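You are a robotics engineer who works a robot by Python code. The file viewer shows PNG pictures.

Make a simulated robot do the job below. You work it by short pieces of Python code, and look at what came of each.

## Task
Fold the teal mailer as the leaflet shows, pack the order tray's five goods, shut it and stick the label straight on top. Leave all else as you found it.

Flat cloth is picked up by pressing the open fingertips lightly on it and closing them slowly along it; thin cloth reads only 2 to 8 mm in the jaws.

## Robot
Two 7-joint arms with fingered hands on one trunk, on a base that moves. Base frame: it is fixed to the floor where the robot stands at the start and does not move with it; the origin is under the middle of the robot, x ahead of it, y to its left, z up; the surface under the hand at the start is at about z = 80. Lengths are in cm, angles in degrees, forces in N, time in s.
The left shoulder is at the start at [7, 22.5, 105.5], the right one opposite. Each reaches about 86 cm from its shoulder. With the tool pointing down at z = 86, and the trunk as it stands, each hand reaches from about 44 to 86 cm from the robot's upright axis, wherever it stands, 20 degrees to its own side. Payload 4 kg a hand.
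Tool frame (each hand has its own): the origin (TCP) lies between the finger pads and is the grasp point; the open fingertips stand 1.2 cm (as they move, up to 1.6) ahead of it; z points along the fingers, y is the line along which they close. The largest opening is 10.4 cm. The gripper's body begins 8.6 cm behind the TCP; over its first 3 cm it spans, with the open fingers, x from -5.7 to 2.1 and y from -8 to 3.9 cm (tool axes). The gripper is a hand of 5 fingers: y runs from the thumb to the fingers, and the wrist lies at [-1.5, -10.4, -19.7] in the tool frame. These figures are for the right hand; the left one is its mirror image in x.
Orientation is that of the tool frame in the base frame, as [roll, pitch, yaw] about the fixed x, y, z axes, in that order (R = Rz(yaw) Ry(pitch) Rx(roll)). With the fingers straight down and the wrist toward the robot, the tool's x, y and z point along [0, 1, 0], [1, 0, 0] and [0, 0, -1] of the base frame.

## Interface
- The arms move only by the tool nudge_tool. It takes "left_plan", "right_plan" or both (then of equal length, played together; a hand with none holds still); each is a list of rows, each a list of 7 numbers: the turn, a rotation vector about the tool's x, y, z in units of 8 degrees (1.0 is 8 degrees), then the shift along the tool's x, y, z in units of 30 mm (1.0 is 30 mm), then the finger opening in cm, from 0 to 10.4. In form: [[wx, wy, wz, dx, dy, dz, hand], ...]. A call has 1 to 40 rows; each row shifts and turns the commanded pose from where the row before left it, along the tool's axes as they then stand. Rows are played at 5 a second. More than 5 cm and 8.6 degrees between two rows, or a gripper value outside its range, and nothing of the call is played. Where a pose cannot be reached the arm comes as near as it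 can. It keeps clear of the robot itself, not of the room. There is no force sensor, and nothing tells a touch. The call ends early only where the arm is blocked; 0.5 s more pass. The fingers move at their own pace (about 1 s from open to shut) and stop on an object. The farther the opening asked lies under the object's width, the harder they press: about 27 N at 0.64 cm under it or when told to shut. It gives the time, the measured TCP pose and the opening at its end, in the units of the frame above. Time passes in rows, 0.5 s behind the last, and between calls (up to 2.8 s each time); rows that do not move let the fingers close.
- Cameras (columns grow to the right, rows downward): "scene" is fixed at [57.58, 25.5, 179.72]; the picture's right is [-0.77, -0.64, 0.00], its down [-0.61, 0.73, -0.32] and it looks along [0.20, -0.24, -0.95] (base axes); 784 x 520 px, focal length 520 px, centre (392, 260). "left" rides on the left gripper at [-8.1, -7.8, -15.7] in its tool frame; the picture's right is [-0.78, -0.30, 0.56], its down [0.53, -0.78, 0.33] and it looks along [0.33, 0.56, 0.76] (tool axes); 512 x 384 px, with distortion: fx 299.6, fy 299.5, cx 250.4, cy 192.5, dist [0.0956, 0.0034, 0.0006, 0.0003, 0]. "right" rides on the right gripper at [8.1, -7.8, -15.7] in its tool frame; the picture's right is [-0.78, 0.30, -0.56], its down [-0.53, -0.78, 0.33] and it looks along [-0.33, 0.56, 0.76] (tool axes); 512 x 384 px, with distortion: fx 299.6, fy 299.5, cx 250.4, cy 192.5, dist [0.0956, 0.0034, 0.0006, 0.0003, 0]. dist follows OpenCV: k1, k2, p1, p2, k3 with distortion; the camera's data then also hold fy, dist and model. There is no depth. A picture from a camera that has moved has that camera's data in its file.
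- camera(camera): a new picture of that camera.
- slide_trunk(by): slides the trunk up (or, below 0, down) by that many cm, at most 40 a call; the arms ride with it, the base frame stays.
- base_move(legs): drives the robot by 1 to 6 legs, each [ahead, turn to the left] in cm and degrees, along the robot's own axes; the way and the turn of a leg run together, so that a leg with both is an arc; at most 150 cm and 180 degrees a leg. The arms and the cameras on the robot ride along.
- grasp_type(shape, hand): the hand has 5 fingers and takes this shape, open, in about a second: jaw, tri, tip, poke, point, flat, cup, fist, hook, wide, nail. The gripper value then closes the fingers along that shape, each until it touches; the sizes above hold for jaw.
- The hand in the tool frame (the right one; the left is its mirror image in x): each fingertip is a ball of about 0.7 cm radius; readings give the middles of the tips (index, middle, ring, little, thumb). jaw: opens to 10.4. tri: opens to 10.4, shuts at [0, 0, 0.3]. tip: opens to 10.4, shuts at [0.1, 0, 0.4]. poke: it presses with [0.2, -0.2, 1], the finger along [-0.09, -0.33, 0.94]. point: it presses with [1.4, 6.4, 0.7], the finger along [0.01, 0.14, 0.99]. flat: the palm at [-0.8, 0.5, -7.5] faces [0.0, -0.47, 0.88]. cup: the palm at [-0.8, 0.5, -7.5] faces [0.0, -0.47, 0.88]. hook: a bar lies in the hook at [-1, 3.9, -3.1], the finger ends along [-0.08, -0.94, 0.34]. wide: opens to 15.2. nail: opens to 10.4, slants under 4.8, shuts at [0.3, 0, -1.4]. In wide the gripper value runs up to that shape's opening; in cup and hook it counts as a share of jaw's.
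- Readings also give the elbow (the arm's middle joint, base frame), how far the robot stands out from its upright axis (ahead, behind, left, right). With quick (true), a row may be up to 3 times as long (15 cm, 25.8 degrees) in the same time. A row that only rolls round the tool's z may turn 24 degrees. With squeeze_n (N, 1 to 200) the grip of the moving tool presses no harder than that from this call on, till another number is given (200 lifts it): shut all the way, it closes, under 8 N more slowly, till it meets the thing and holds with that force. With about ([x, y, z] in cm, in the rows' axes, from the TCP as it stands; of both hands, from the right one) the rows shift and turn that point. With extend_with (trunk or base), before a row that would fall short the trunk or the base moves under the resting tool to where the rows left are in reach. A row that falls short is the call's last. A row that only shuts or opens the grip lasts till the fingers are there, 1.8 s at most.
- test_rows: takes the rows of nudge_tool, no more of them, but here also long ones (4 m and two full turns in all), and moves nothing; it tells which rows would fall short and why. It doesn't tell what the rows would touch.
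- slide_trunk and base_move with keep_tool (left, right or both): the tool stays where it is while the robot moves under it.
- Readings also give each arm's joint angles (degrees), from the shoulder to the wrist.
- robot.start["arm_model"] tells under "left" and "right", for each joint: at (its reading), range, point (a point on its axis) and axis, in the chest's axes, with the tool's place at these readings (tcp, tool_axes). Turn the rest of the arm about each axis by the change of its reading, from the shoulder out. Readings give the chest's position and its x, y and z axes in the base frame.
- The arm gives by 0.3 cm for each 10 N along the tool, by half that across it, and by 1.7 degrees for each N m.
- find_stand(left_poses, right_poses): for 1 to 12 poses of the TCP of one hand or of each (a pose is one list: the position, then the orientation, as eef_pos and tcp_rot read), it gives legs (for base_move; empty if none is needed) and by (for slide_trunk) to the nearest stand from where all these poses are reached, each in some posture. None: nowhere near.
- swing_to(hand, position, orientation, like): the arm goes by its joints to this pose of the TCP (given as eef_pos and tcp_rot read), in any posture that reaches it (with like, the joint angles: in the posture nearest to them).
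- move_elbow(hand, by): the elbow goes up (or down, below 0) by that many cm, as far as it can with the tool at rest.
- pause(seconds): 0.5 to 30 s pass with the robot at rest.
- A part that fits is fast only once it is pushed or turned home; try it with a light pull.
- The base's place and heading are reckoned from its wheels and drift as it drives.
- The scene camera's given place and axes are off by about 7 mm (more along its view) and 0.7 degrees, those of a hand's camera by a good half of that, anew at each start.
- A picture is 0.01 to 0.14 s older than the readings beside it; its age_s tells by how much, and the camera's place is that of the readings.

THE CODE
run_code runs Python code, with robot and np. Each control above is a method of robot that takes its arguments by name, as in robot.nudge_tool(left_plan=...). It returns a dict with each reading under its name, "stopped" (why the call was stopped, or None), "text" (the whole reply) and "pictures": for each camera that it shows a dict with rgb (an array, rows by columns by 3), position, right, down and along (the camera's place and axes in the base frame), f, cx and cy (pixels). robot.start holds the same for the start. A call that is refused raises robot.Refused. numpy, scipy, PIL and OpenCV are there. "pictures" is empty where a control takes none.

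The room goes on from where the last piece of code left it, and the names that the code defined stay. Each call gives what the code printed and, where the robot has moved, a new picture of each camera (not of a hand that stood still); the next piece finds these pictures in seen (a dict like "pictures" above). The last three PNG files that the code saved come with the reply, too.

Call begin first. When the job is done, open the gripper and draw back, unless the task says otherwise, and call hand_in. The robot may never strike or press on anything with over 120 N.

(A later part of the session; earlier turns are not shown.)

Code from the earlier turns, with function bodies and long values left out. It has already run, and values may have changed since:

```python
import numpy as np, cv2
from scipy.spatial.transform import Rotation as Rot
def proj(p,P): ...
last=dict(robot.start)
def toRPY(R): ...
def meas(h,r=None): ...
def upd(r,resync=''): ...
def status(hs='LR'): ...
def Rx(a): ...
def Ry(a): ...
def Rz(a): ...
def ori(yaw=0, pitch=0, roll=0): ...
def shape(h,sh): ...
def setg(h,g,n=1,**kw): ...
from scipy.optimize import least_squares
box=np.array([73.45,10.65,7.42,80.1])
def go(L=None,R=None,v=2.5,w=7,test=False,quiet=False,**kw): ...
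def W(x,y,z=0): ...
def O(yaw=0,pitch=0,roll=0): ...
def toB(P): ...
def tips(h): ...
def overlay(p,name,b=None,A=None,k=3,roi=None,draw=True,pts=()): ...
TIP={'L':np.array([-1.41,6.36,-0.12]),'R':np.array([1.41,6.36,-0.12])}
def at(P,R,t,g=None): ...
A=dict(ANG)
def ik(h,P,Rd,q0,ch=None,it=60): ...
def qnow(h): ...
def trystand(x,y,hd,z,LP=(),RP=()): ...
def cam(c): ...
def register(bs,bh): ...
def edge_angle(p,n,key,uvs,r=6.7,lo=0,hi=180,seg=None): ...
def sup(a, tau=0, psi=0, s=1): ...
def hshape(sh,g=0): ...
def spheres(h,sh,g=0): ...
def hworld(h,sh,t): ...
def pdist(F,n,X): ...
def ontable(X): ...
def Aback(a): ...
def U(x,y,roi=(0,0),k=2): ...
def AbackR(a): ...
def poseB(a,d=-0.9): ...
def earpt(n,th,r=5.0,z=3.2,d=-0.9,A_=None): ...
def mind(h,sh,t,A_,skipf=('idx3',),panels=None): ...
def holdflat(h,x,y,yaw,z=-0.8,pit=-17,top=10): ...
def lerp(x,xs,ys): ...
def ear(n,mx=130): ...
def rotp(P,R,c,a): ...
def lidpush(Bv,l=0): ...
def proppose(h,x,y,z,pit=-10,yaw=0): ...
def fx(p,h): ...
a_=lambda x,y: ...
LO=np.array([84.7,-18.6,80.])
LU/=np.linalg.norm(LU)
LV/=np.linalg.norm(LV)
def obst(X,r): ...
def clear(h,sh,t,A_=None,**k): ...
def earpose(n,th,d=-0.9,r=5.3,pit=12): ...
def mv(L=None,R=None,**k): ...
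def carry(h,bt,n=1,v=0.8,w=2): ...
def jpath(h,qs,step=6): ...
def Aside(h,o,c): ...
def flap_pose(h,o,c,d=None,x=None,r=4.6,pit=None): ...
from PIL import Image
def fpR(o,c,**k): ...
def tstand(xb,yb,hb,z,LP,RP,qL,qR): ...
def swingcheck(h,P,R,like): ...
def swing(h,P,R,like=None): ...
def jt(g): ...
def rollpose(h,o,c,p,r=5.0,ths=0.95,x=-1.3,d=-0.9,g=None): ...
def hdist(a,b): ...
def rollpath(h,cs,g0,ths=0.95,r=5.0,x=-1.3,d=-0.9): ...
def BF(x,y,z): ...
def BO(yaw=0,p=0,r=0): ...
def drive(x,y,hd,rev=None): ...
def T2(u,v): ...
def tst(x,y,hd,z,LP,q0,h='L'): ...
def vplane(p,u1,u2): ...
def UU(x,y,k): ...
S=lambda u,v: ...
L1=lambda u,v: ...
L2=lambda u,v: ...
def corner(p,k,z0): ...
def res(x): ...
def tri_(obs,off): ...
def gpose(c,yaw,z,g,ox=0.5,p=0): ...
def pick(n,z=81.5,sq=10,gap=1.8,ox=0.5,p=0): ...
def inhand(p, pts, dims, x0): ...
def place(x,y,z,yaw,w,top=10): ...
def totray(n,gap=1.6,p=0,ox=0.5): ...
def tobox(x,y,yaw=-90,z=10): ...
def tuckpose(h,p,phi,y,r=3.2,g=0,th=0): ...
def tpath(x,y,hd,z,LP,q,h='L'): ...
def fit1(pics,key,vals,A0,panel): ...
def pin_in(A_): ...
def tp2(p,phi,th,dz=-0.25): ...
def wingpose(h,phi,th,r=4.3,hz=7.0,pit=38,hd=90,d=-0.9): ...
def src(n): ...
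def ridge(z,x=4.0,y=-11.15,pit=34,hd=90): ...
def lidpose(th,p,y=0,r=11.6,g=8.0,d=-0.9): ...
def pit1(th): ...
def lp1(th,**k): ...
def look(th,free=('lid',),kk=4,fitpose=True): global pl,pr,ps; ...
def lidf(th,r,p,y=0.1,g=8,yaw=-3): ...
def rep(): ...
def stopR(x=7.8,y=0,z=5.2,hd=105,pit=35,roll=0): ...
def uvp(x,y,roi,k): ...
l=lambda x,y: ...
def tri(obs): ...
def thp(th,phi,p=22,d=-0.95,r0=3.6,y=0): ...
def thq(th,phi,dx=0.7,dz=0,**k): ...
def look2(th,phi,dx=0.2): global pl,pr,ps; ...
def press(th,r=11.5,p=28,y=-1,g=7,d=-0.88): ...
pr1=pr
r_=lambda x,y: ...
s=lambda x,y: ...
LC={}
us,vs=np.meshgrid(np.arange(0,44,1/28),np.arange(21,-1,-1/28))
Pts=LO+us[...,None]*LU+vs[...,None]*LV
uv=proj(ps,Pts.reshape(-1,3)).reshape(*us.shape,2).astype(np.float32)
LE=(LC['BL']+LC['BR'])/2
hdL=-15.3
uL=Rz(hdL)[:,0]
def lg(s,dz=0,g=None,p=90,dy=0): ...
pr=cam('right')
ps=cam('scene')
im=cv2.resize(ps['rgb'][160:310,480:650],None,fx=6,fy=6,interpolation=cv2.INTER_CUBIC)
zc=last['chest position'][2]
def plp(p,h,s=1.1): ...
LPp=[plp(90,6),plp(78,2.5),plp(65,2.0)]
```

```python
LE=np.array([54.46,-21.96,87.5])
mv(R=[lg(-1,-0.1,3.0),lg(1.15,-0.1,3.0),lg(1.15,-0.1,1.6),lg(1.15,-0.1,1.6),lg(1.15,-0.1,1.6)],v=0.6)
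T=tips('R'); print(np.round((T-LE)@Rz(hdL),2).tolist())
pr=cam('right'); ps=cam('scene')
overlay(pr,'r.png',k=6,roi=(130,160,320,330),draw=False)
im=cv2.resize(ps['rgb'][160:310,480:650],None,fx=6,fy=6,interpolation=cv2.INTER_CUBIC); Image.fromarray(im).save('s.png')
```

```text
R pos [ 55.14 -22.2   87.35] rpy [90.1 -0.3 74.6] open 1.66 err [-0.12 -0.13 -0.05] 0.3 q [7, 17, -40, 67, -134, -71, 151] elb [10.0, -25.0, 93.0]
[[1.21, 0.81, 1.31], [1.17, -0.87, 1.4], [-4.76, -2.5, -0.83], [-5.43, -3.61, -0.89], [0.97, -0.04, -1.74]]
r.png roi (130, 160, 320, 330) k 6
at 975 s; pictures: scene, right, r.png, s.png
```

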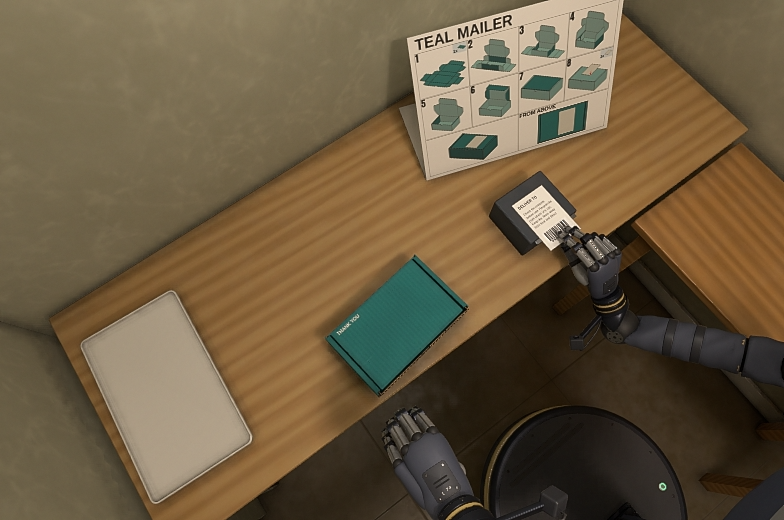

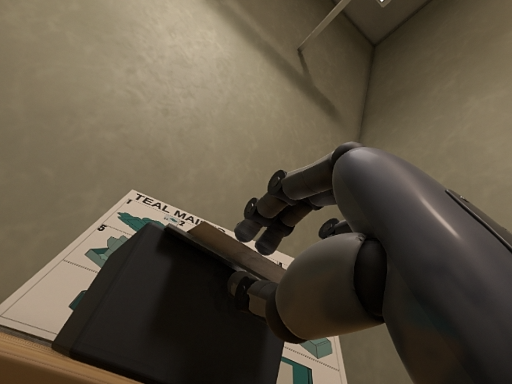

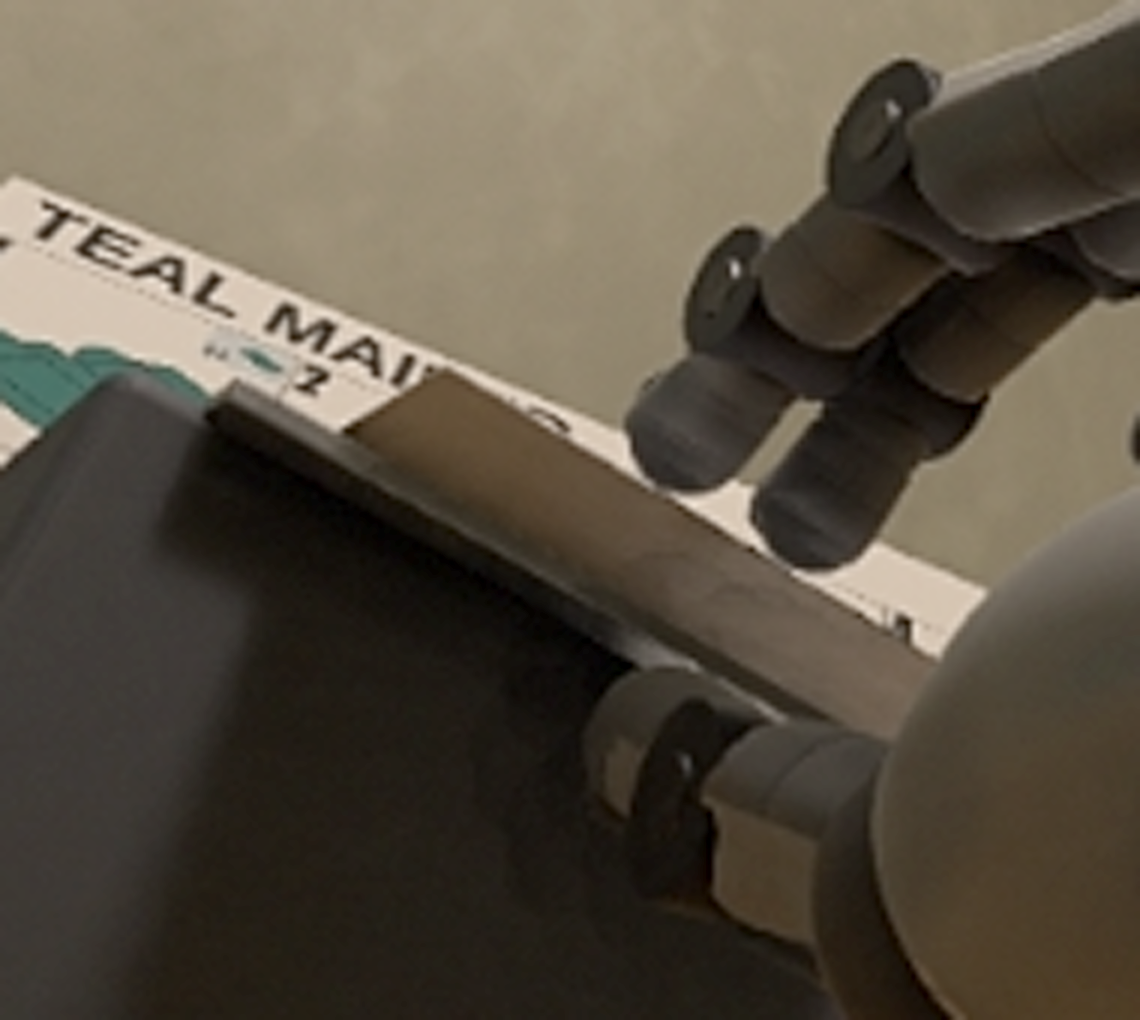

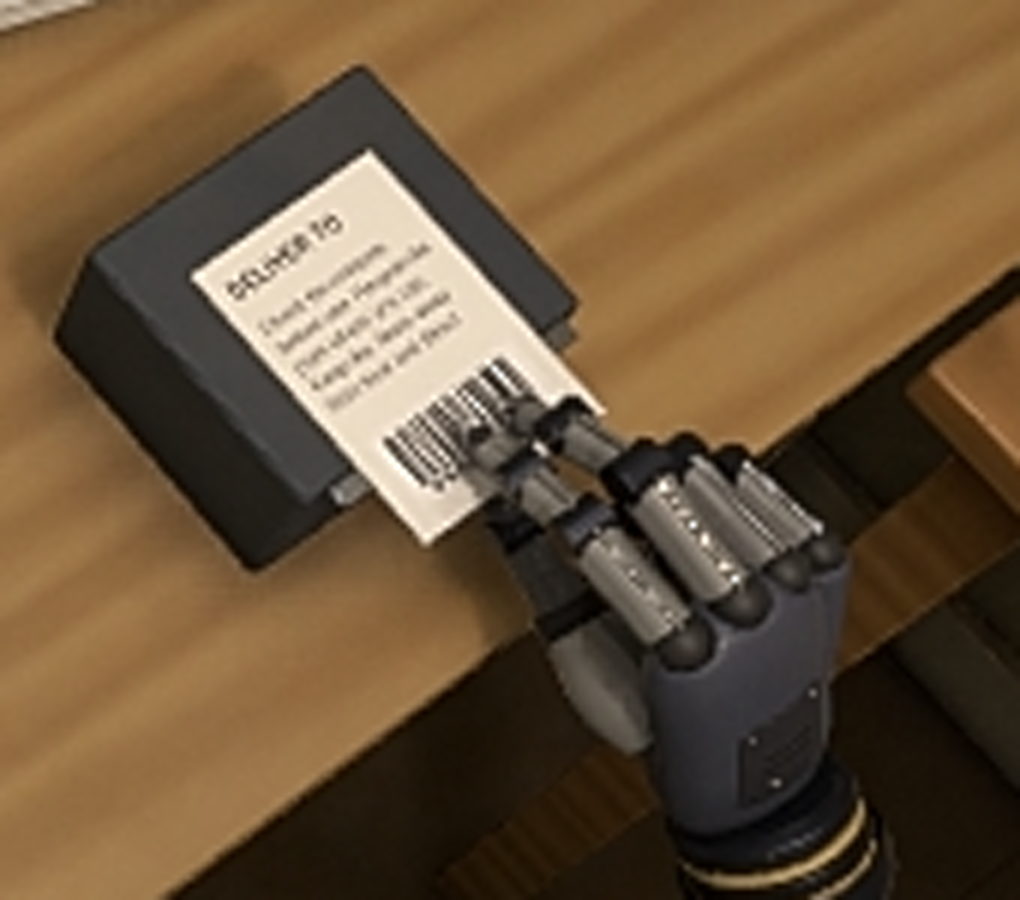

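```python
mv(R=[lg(1.3,0.08,1.6)],v=0.4,quiet=True)
go(R=[(None,None,0.7),(None,None,0.7),(None,None,0.7)],squeeze_n=15,quiet=True)
go(R=[(None,None,0)]*3,squeeze_n=15)
T=tips('R'); print(np.round((T-LE)@Rz(hdL),2).tolist())
pr=cam('right'); ps=cam('scene')
overlay(pr,'r.png',k=6,roi=(130,160,320,330),draw=False)
im=cv2.resize(ps['rgb'][160:310,480:650],None,fx=6,fy=6,interpolation=cv2.INTER_CUBIC); Image.fromarray(im).save('s.png')
```

```text
R pos [ 55.29 -22.14  87.52] rpy [90.1 -0.2 74.8] open 0.0 err [-0.11 -0.03 -0.06] 0.2 q [7, 17, -40, 66, -134, -70, 151] elb [10.0, -25.0, 93.0]
[[1.33, 1.03, 0.56], [1.17, -0.91, 0.48], [-5.2, -2.45, -0.69], [-5.82, -3.6, -0.73], [1.09, 0.09, -0.48]]
r.png roi (130, 160, 320, 330) k 6
at 978 s; pictures: scene, right, r.png, s.png
```

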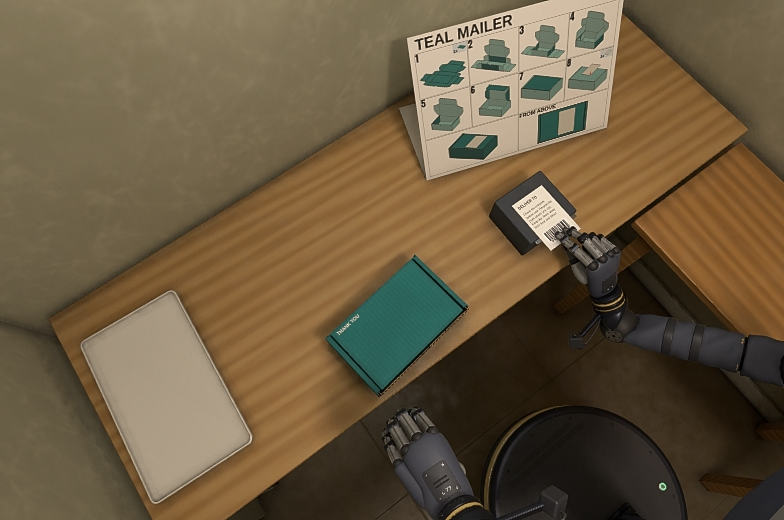

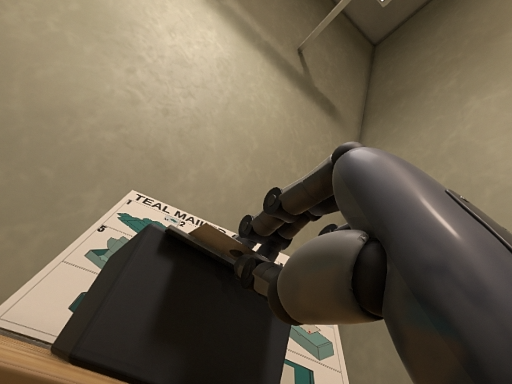

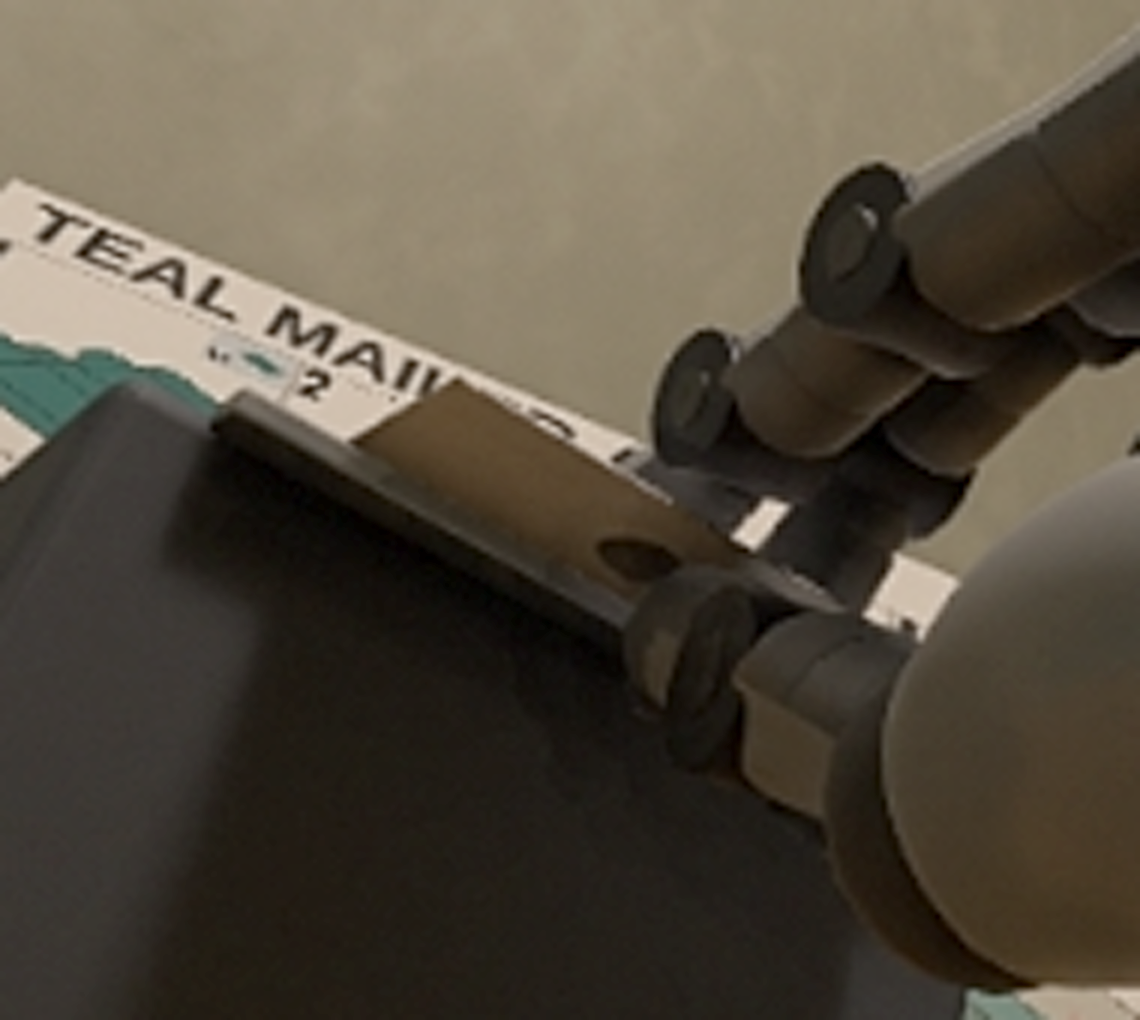

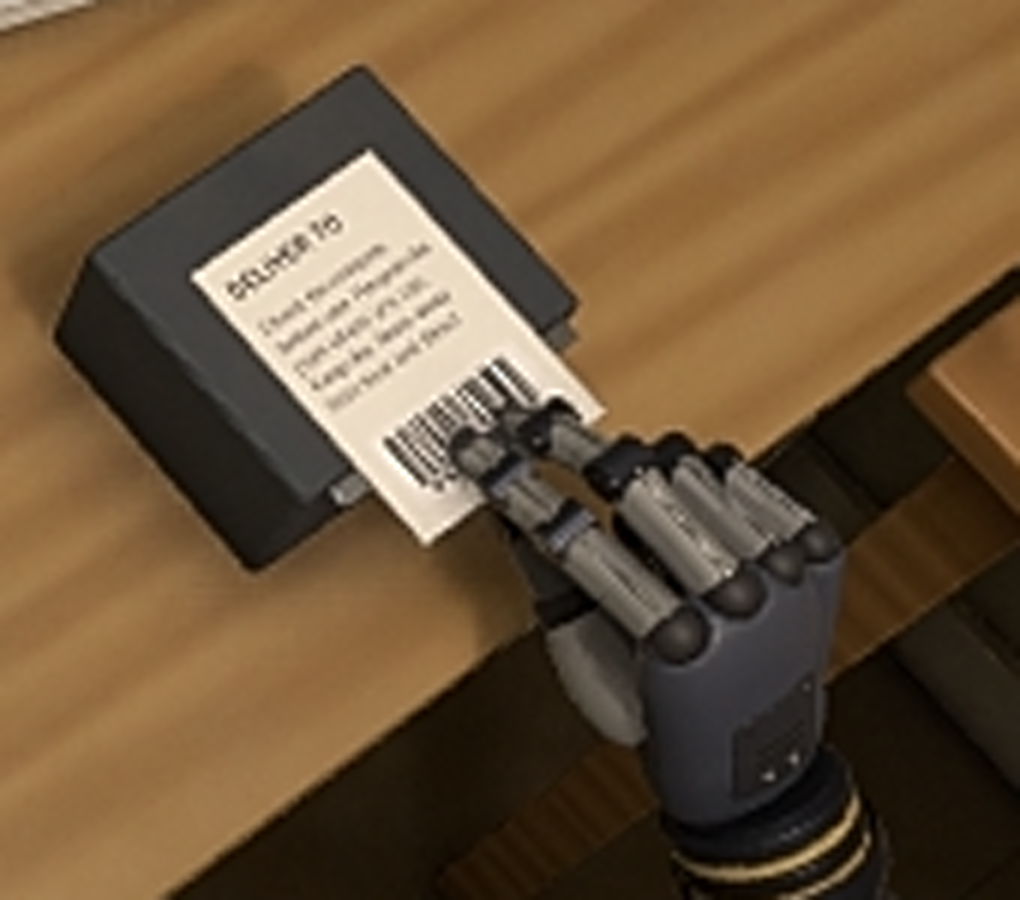

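```python
def lookL(roi=(160,310,480,650)):
    global pr,ps
    pr=cam('right'); ps=cam('scene')
    overlay(pr,'r.png',k=5,roi=(100,140,340,350),draw=False)
    im=cv2.resize(ps['rgb'][roi[0]:roi[1],roi[2]:roi[3]],None,fx=6,fy=6,interpolation=cv2.INTER_CUBIC); Image.fromarray(im).save('s.png')
    print(last['right_opening'],np.round(last['right_fingertips'],2).tolist())
mv(R=[lg(1.1,0.5,0,p=88),lg(0.7,1.0,0,p=86)],v=0.2)
lookL()
```

```text
R pos [ 54.74 -21.87  88.34] rpy [94.  -0.3 74.8] open 0.0 err [-0.08  0.09 -0.18] 0.3 q [3, 18, -37, 76, -132, -63, 146] elb [8.0, -26.0, 93.0]
r.png roi (100, 140, 340, 350) k 5
0.0 [[0.91, 0.42, 0.38], [-0.95, 0.46, 0.32], [-2.5, -0.53, -6.53], [-3.75, -0.57, -7.04], [0.04, -0.5, 0.24]]
at 980 s; pictures: scene, right, r.png, s.png
```

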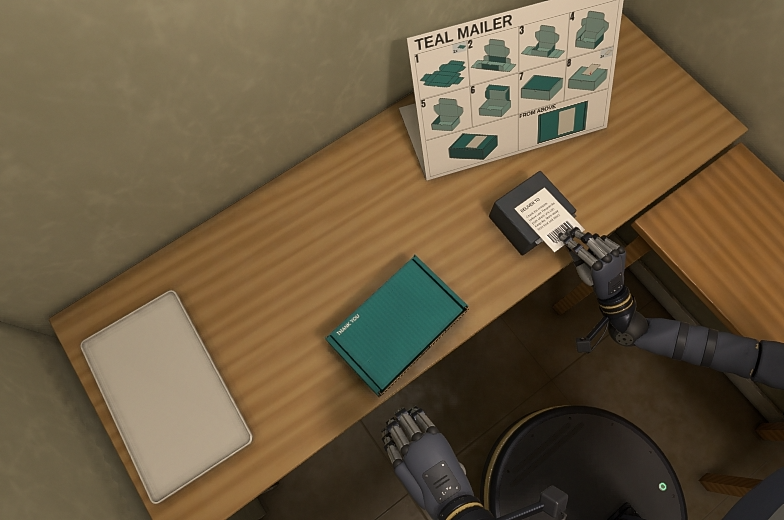

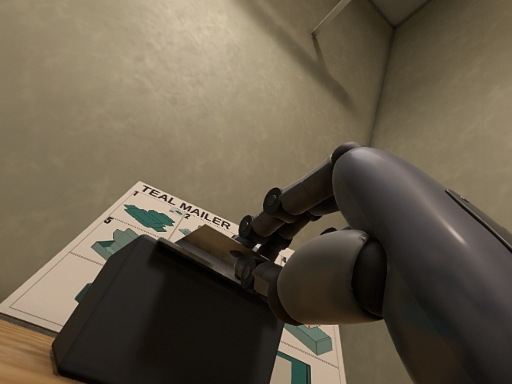

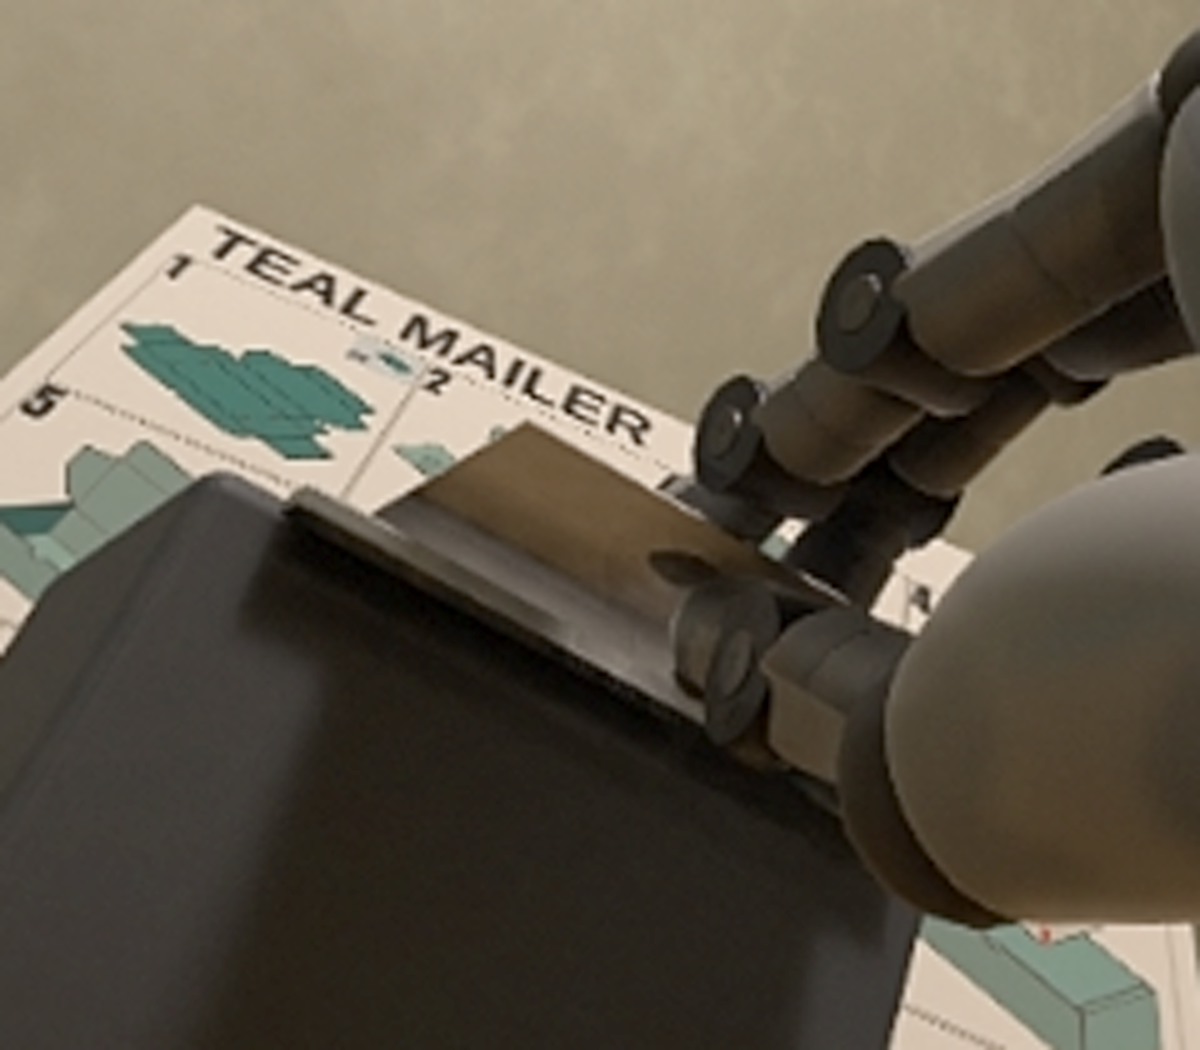

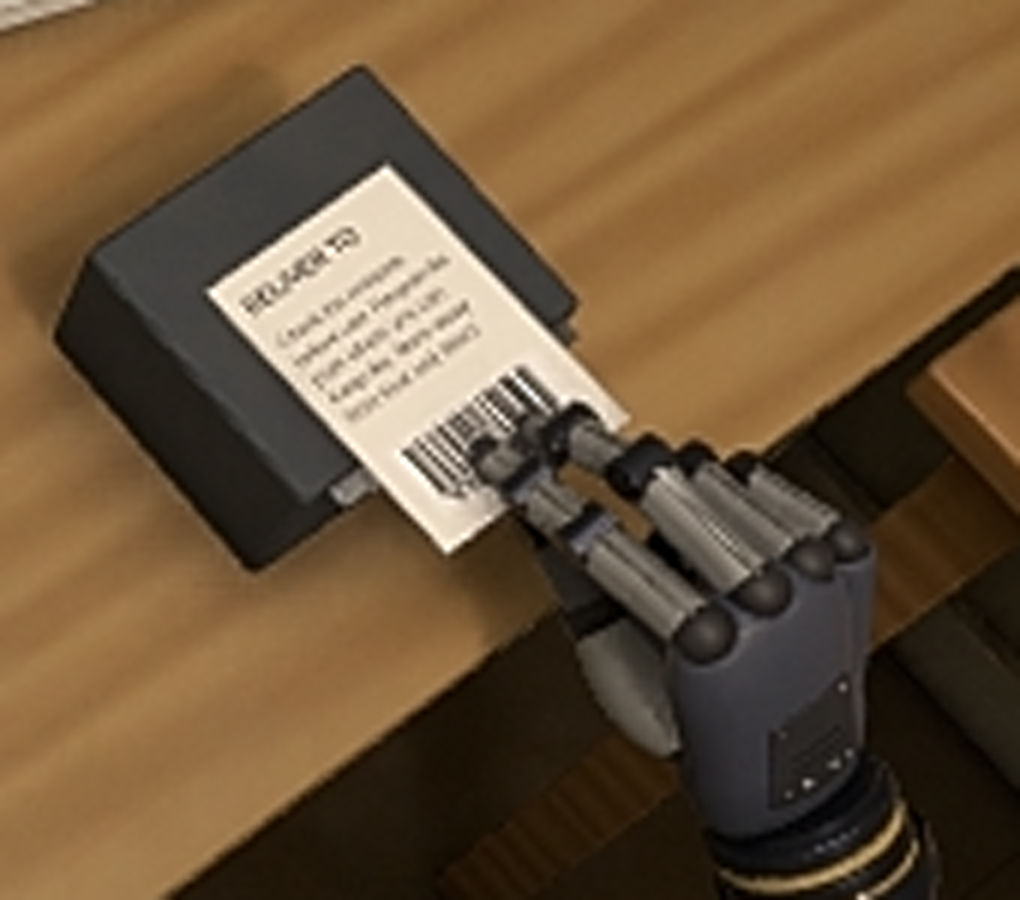

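```python
mv(R=[lg(0.4,2.5,0,p=88),lg(0,5,0,p=90),lg(-0.5,8,0,p=90)],v=0.6,w=2)
lookL(roi=(150,310,480,680))
```

```text
R pos [ 53.59 -21.89  95.36] rpy [90.3 -0.1 74.8] open 0.0 err [-0.08 -0.25 -0.14] 0.3 q [0, 22, -35, 90, -130, -58, 140] elb [5.0, -27.0, 93.0]
r.png roi (100, 140, 340, 350) k 5
0.0 [[0.91, 0.42, 0.38], [-0.95, 0.46, 0.32], [-2.48, -0.34, -6.46], [-3.75, -0.57, -7.04], [-0.08, -0.6, 0.14]]
at 983 s; pictures: scene, right, r.png, s.png
```

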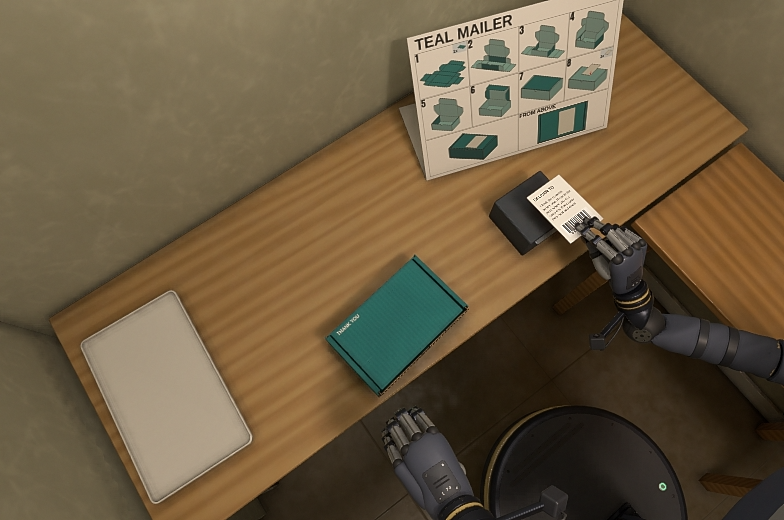

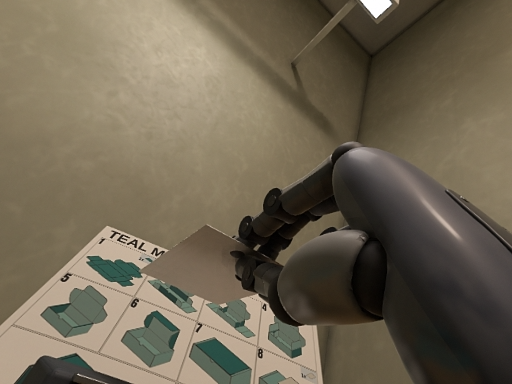

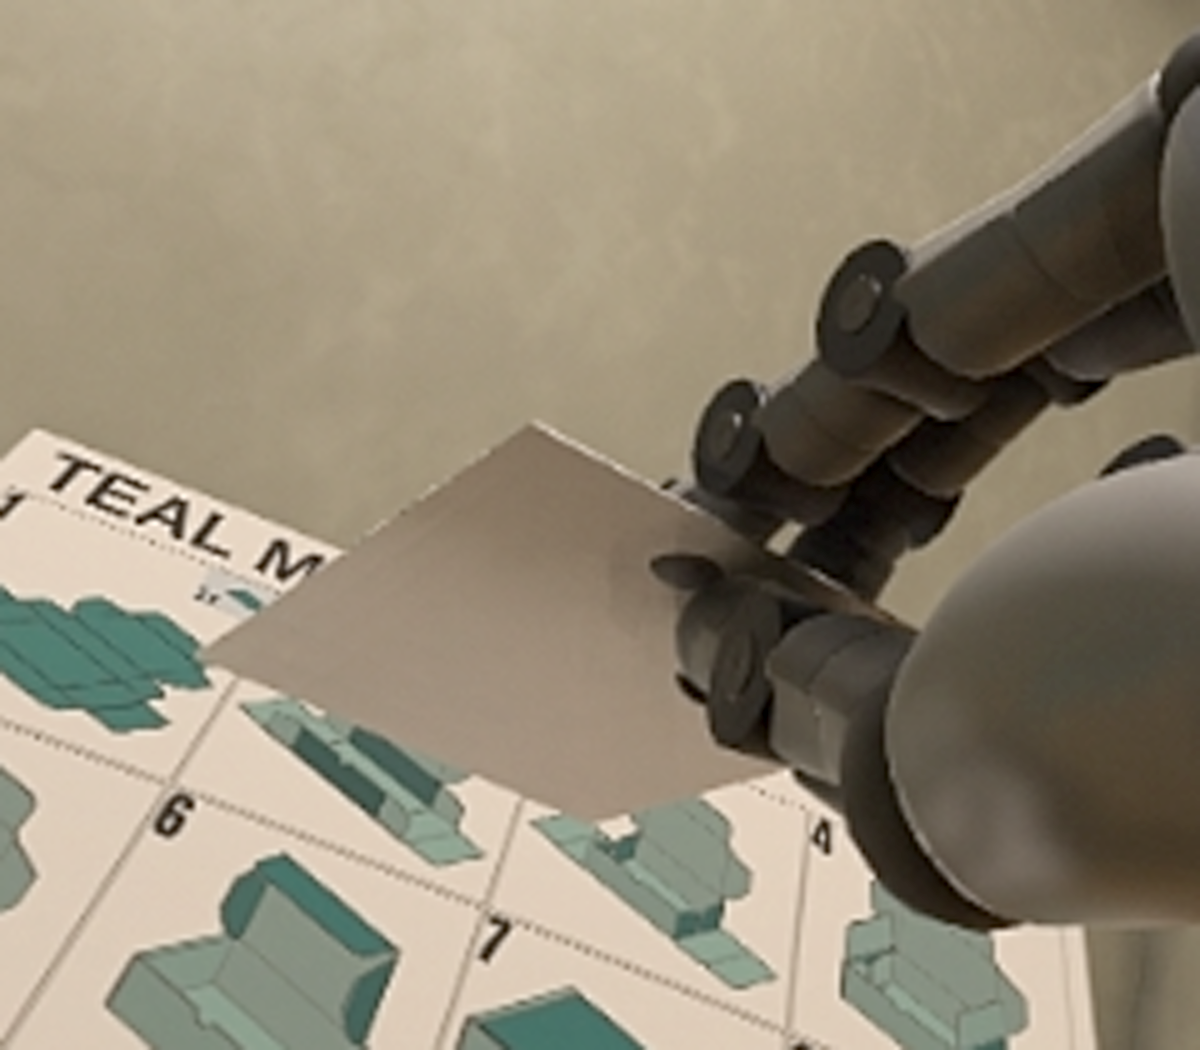

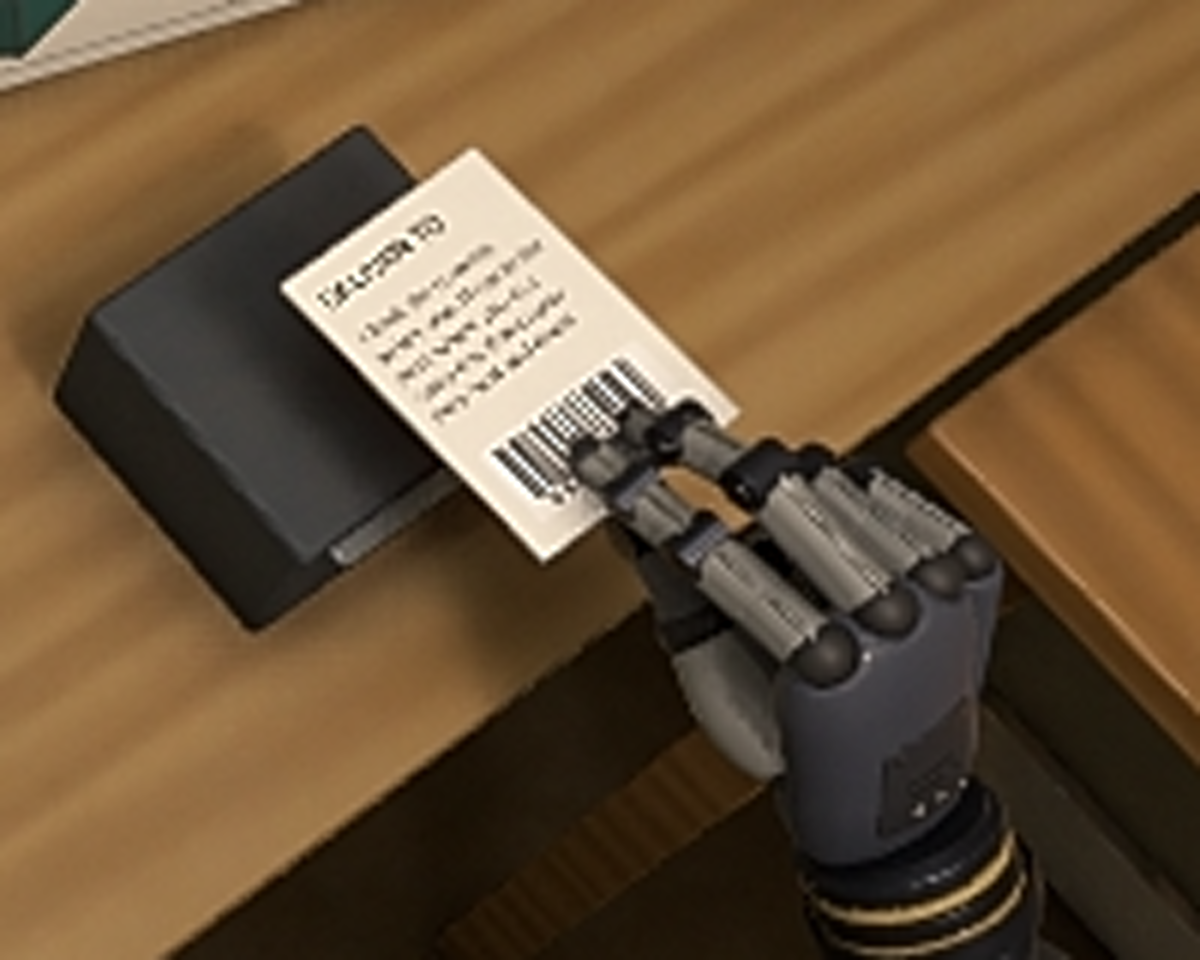

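```python
r5=lambda x,y:uvp(x,y,(100,140),5); s6=lambda x,y:uvp(x,y,(480,150),6)
LW,LH=7.62,11.55
CN={'BL':(0,LW/2,0),'BR':(0,-LW/2,0),'TL':(LH,LW/2,0),'TR':(LH,-LW/2,0)}
def labfit(obs,x0):
    def res(x):
        R=Rot.from_euler('xyz',x[3:],degrees=True).as_matrix()
        return np.concatenate([(proj(p,x[:3]+R@np.array(CN[n]))-uv)*(1 if 'dist' in p else 2) for p,n,uv in obs])
    sol=least_squares(res,x0); x=sol.x; print('label',np.round(x,2),'rms %.2f'%np.sqrt(np.mean(sol.fun**2)))
    return x[:3],Rot.from_euler('xyz',x[3:],degrees=True).as_matrix()
obs=[(pr,'BL',r5(533,421)),(pr,'TL',r5(202,657)),(pr,'TR',r5(597,822)),(ps,'TL',s6(280,287)),(ps,'TR',s6(472,147)),(ps,'BL',s6(543,562)),(ps,'BR',s6(740,413))]
Pl,Rl=labfit(obs,[53,-21,95.4,0,0,-15])
cP,cR=meas('R'); LT=(cR.T@(Pl-cP),cR.T@Rl); print(np.round(LT[0],2),np.round(LT[1],3))
Pl2,Rl2=labfit(obs[:3],[53,-21,95.4,0,0,-15])
upd(robot.move_elbow(hand='left',by=-22),'L'); status('L')
zc=last['chest position'][2]
for st in ((14,16,5),(16,17,5),(14,20,0)):
    tpath(*st,zc,LPp[:2],qnow('R'),'R')
    tpath(*st,zc,[at(W(x,y,7.4),O(hd,25),TIP['L']) for x,y,hd in ((4.5,-1.85,-50),(4.5,-5,-50),(-4,-1.85,-50))],qnow('L'),'L')
```

```text
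label [ 52.68 -21.57  95.38  -4.09   4.51 -15.43] rms 0.76
[ 0.07  0.02 -0.96] [[-0.    1.    0.07]
 [-0.07 -0.07  0.99]
 [ 1.   -0.    0.07]]
label [ 52.98 -21.7   95.48  -3.67   4.47 -15.86] rms 0.00
L pos [ 53.7   23.98 100.21] rpy [164.7  -0.3  70.4] open 7.09 err [0. 0. 0.] 0.0 q [-7, 43, 6, 144, 30, -78, 26] elb [22.0, 50.0, 100.0]
R stand 14 16 5 124.17
  err 0.0 [  -4    8  -37   85 -135  -68  128] elb(base) [  6. -26.  91.] wr [30. -8. 82.]
  err 0.0 [  -8    7  -35   89 -128  -59  123] elb(base) [  4. -25.  91.] wr [28. -8. 83.]
L stand 14 16 5 124.17
  err 0.0 [ 37  16 -54  78  66 -33 -32] elb(base) [27. 30. 99.] wr [50.  9. 98.]
  err 0.0 [ 37  12 -55  77  61 -33 -28] elb(base) [28. 28. 99.] wr [50.  6. 98.]
  err 0.0 [ 27  24 -53  98  51 -34 -18] elb(base) [22. 35. 97.] wr [42. 11. 98.]
R stand 16 17 5 124.17
  err 0.0 [  -7   10  -38   88 -136  -69  128] elb(base) [  4. -27.  92.] wr [28. -9. 82.]
  err 0.0 [ -11    9  -35   92 -129  -60  123] elb(base) [  2. -26.  92.] wr [26. -9. 83.]
L stand 16 17 5 124.17
  err 0.0 [ 35  16 -54  83  60 -34 -27] elb(base) [26. 30. 98.] wr [48.  8. 98.]
  err 0.0 [ 34  12 -54  81  54 -34 -23] elb(base) [26. 28. 98.] wr [48.  5. 98.]
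  err 0.0 [ 23  23 -53 101  46 -36 -15] elb(base) [20. 34. 96.] wr [40. 10. 98.]
R stand 14 20 0 124.17
  err 0.0 [  -3   11  -39   86 -135  -65  132] elb(base) [  7. -28.  92.] wr [ 31. -10.  82.]
  err 0.0 [  -7   10  -36   90 -128  -56  126] elb(base) [  5. -27.  92.] wr [ 29. -10.  83.]
L stand 14 20 0 124.17
  err 0.0 [ 35  17 -52  81  57 -32 -23] elb(base) [26. 30. 99.] wr [49.  9. 98.]
  err 0.0 [ 35  12 -52  79  51 -33 -20] elb(base) [27. 28. 98.] wr [49.  6. 98.]
  err 0.0 [ 23  22 -50 100  41 -36 -10] elb(base) [20. 34. 96.] wr [41. 10. 98.]
at 985 s; pictures: scene, right
```

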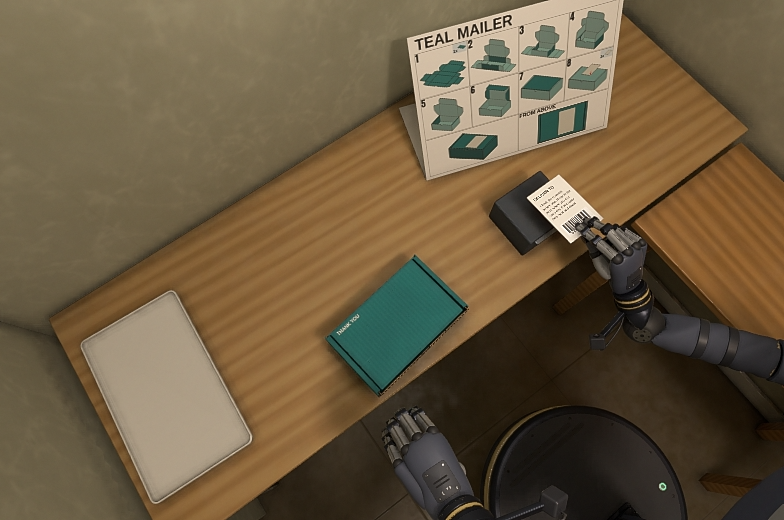

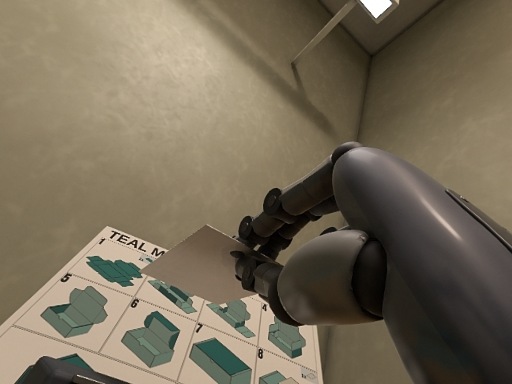

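```python
LT=(np.array([0.05,0.02,-0.9]),LT[1])
mv(R=[lg(-4,12,0,p=90)],v=1.2)
shape('L','point')
drive(13,16,4)
ps=cam('scene'); pr=cam('right'); pl=cam('left')
overlay(pr,'r.png',k=5,roi=(100,140,340,350),draw=False)
```

```text
R pos [ 50.25 -20.77  99.68] rpy [90.3 -0.1 74.7] open 0.0 err [-0.04 -0.05  0.18] 0.3 q [-6, 24, -32, 104, -127, -54, 133] elb [2.0, -28.0, 94.0]
[[0, 61.12465727016644], [11.29393642624218, 0], [0, -43.22465727016644]]
[12.41, 15.94, 4.0] [12.72, 16.07, 124.12]
L pos [ 53.58  46.67 100.18] rpy [164.7  -0.3  88.7] open 0.01 err [0. 0. 0.] 0.0 q [-6, 43, 6, 144, 30, -78, 26] elb [16.0, 61.0, 100.0]
R pos [64.51  3.04 99.57] rpy [90.1 -0.1 92.9] open 0.0 err [0. 0. 0.] 0.0 q [-6, 24, -33, 104, -127, -54, 133] elb [21.0, -19.0, 94.0]
r.png roi (100, 140, 340, 350) k 5
at 994 s; pictures: scene, right, left, r.png
```

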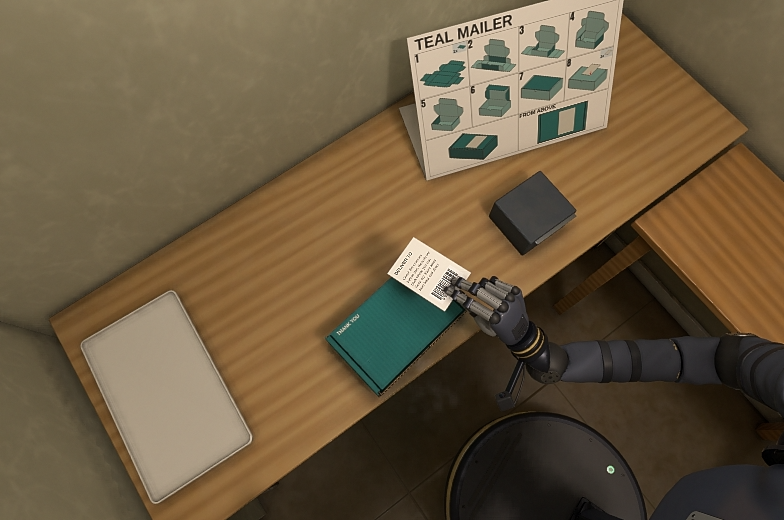

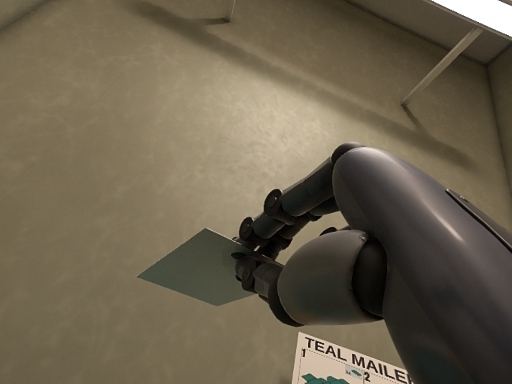

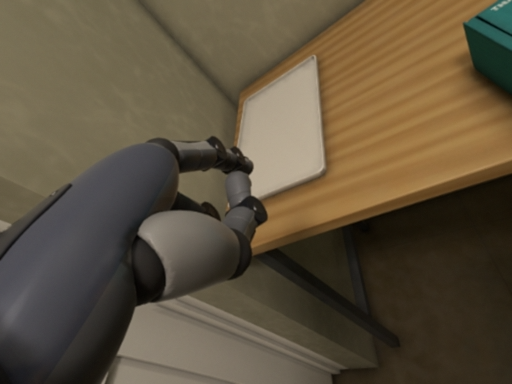

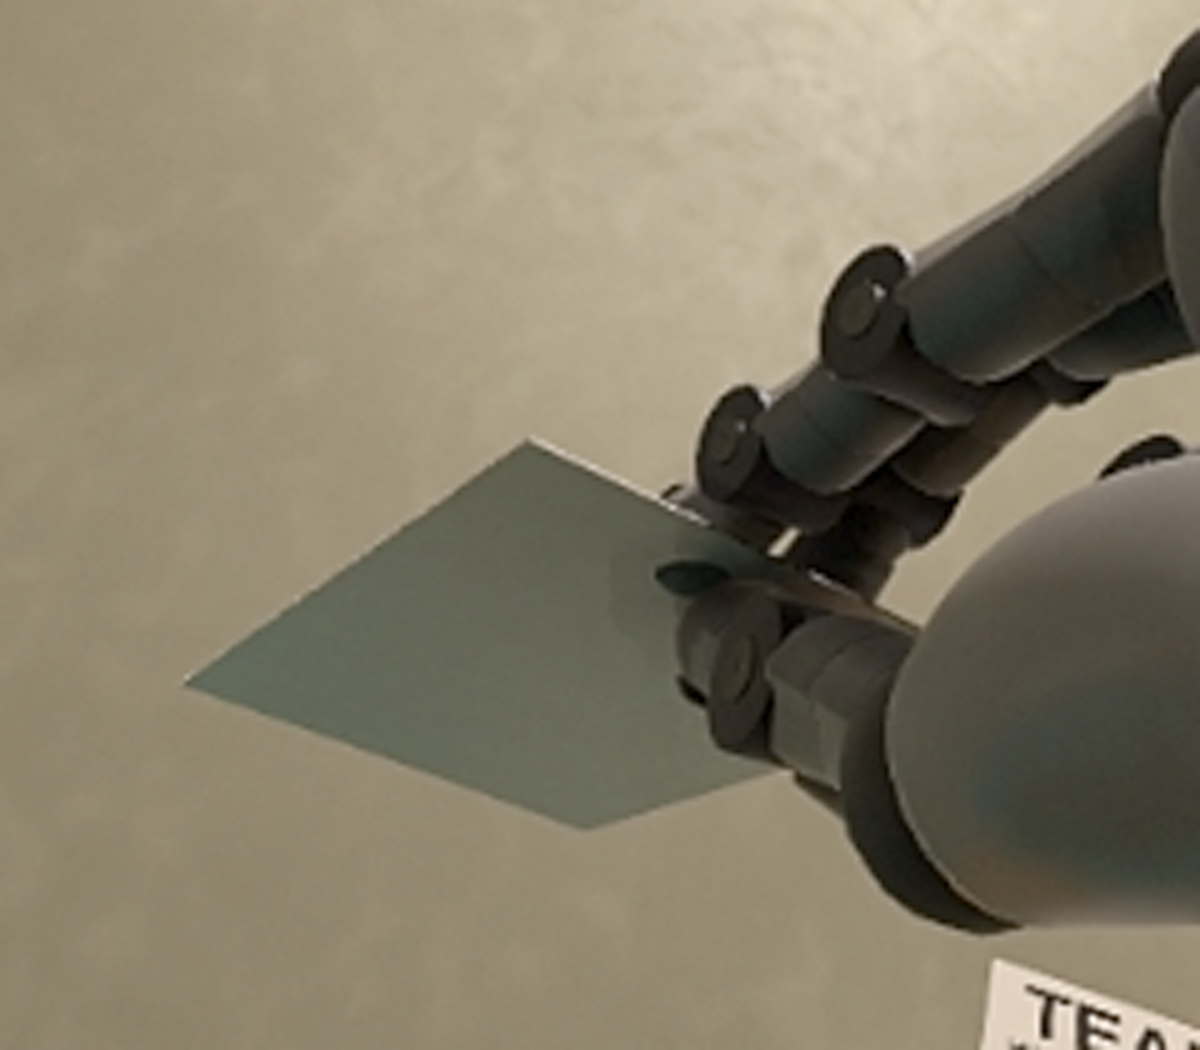

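```python
cP,cR=meas('R')
def labtool(p,pts,x0=None):
    # label pose in the tool frame from the right camera, with the pinch as a weak prior
    cP,cR=meas('R'); P0,R0=LT
    def res(x):
        R=Rot.from_rotvec(np.radians(x[3:])).as_matrix()@R0; P=x[:3]
        r=[proj(p,cP+cR@(P+R@np.array(CN[n])))-uv for n,uv in pts]
        pin=R.T@(np.array([0,-0.05,0.3])-P)
        return np.concatenate(r+[[(pin[2])*20,(pin[0]-1.2)*6,pin[1]*6]])
    sol=least_squares(res,np.r_[P0,0,0,0]); x=sol.x; R=Rot.from_rotvec(np.radians(x[3:])).as_matrix()@R0
    print('in tool',np.round(x[:3],2),'rpy(level tool)',np.round(Rot.from_matrix(ori(0,90)@R).as_euler('xyz',degrees=True),1),'rms %.2f'%np.sqrt(np.mean(sol.fun**2)))
    return x[:3],R
LT=labtool(pr,[('BL',r5(528,437)),('TL',r5(182,685)),('TR',r5(586,830))])
ZL=6.6
def lay(h,tilt=12.5,dx=0,dy=0,yaw=0,roll=0,g=0):
    # h: height of the far edge over the lid
    Rw=Rz(box[2]+yaw)@Ry(tilt)@Rx(roll); far=W(5.78+dx,-1.85+dy,ZL+h); Pn=far-Rw@[LH,0,0]
    R=Rw@LT[1].T; return (Pn-R@LT[0],R,g)
def ptL(x,y,z,hd=-55,pit=25): return at(W(x,y,z),O(hd,pit),TIP['L'])
t=lay(0); print(np.round(toB(t[0]),2),np.round(toRPY(t[1]),1))
clear('R','jaw',t,A,thr=1.0,other=('L','point',ptL(4.5,-1.85,7.4)))
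print(hdist(('R','jaw',lay(2.5)),('L','point',ptL(5,6,12))))
mv(R=[lay(8),lay(2.5)],L=[ptL(0,18,16,hd=-25),ptL(5,7,12)],v=2,w=5)
ps=cam('scene'); pr=cam('right'); pl=cam('left')
def labpts():
    cP,cR=meas('R'); return [cP+cR@(LT[0]+LT[1]@np.array(CN[n])) for n in CN]
overlay(ps,'s.png',A=A,k=6,roi=(315,245,485,410),pts=labpts()); overlay(pl,'l.png',A=A,k=2.5,pts=labpts()); overlay(pr,'r.png',A=A,k=4,roi=(40,140,340,384),pts=labpts());
```

```text
in tool [-0.04  0.06 -0.83] rpy(level tool) [-6.3  5.7  0. ] rms 0.25
[-4.68 -1.81  8.95] [96.9 -6.2 82. ]
 R F:th1 -0.2,th2 0.4 | lid:th1 0.3,th2 0.3 | tuck:th1 0.4,th2 0.4
(np.float64(10.3), 'idx3-idx3')
L pos [73.63 22.9  89.25] rpy [155.    0.1  28.6] open 0.01 err [-0.19  0.22 -0.09] 0.2 q [39, 20, -39, 75, 81, -50, -51] elb [38.0, 51.0, 101.0]
R pos [64.58  9.47 91.33] rpy [97.  -6.1 82. ] open 0.0 err [-0.11  0.08 -0.17] 0.2 q [1, 10, -45, 85, -119, -70, 124] elb [23.0, -10.0, 91.0]
s.png roi (315, 245, 485, 410) k 6
l.png roi (0, 0, 512, 384) k 2.5
r.png roi (40, 140, 340, 384) k 4
at 999 s; pictures: scene, right, left, s.png, l.png, r.png
```

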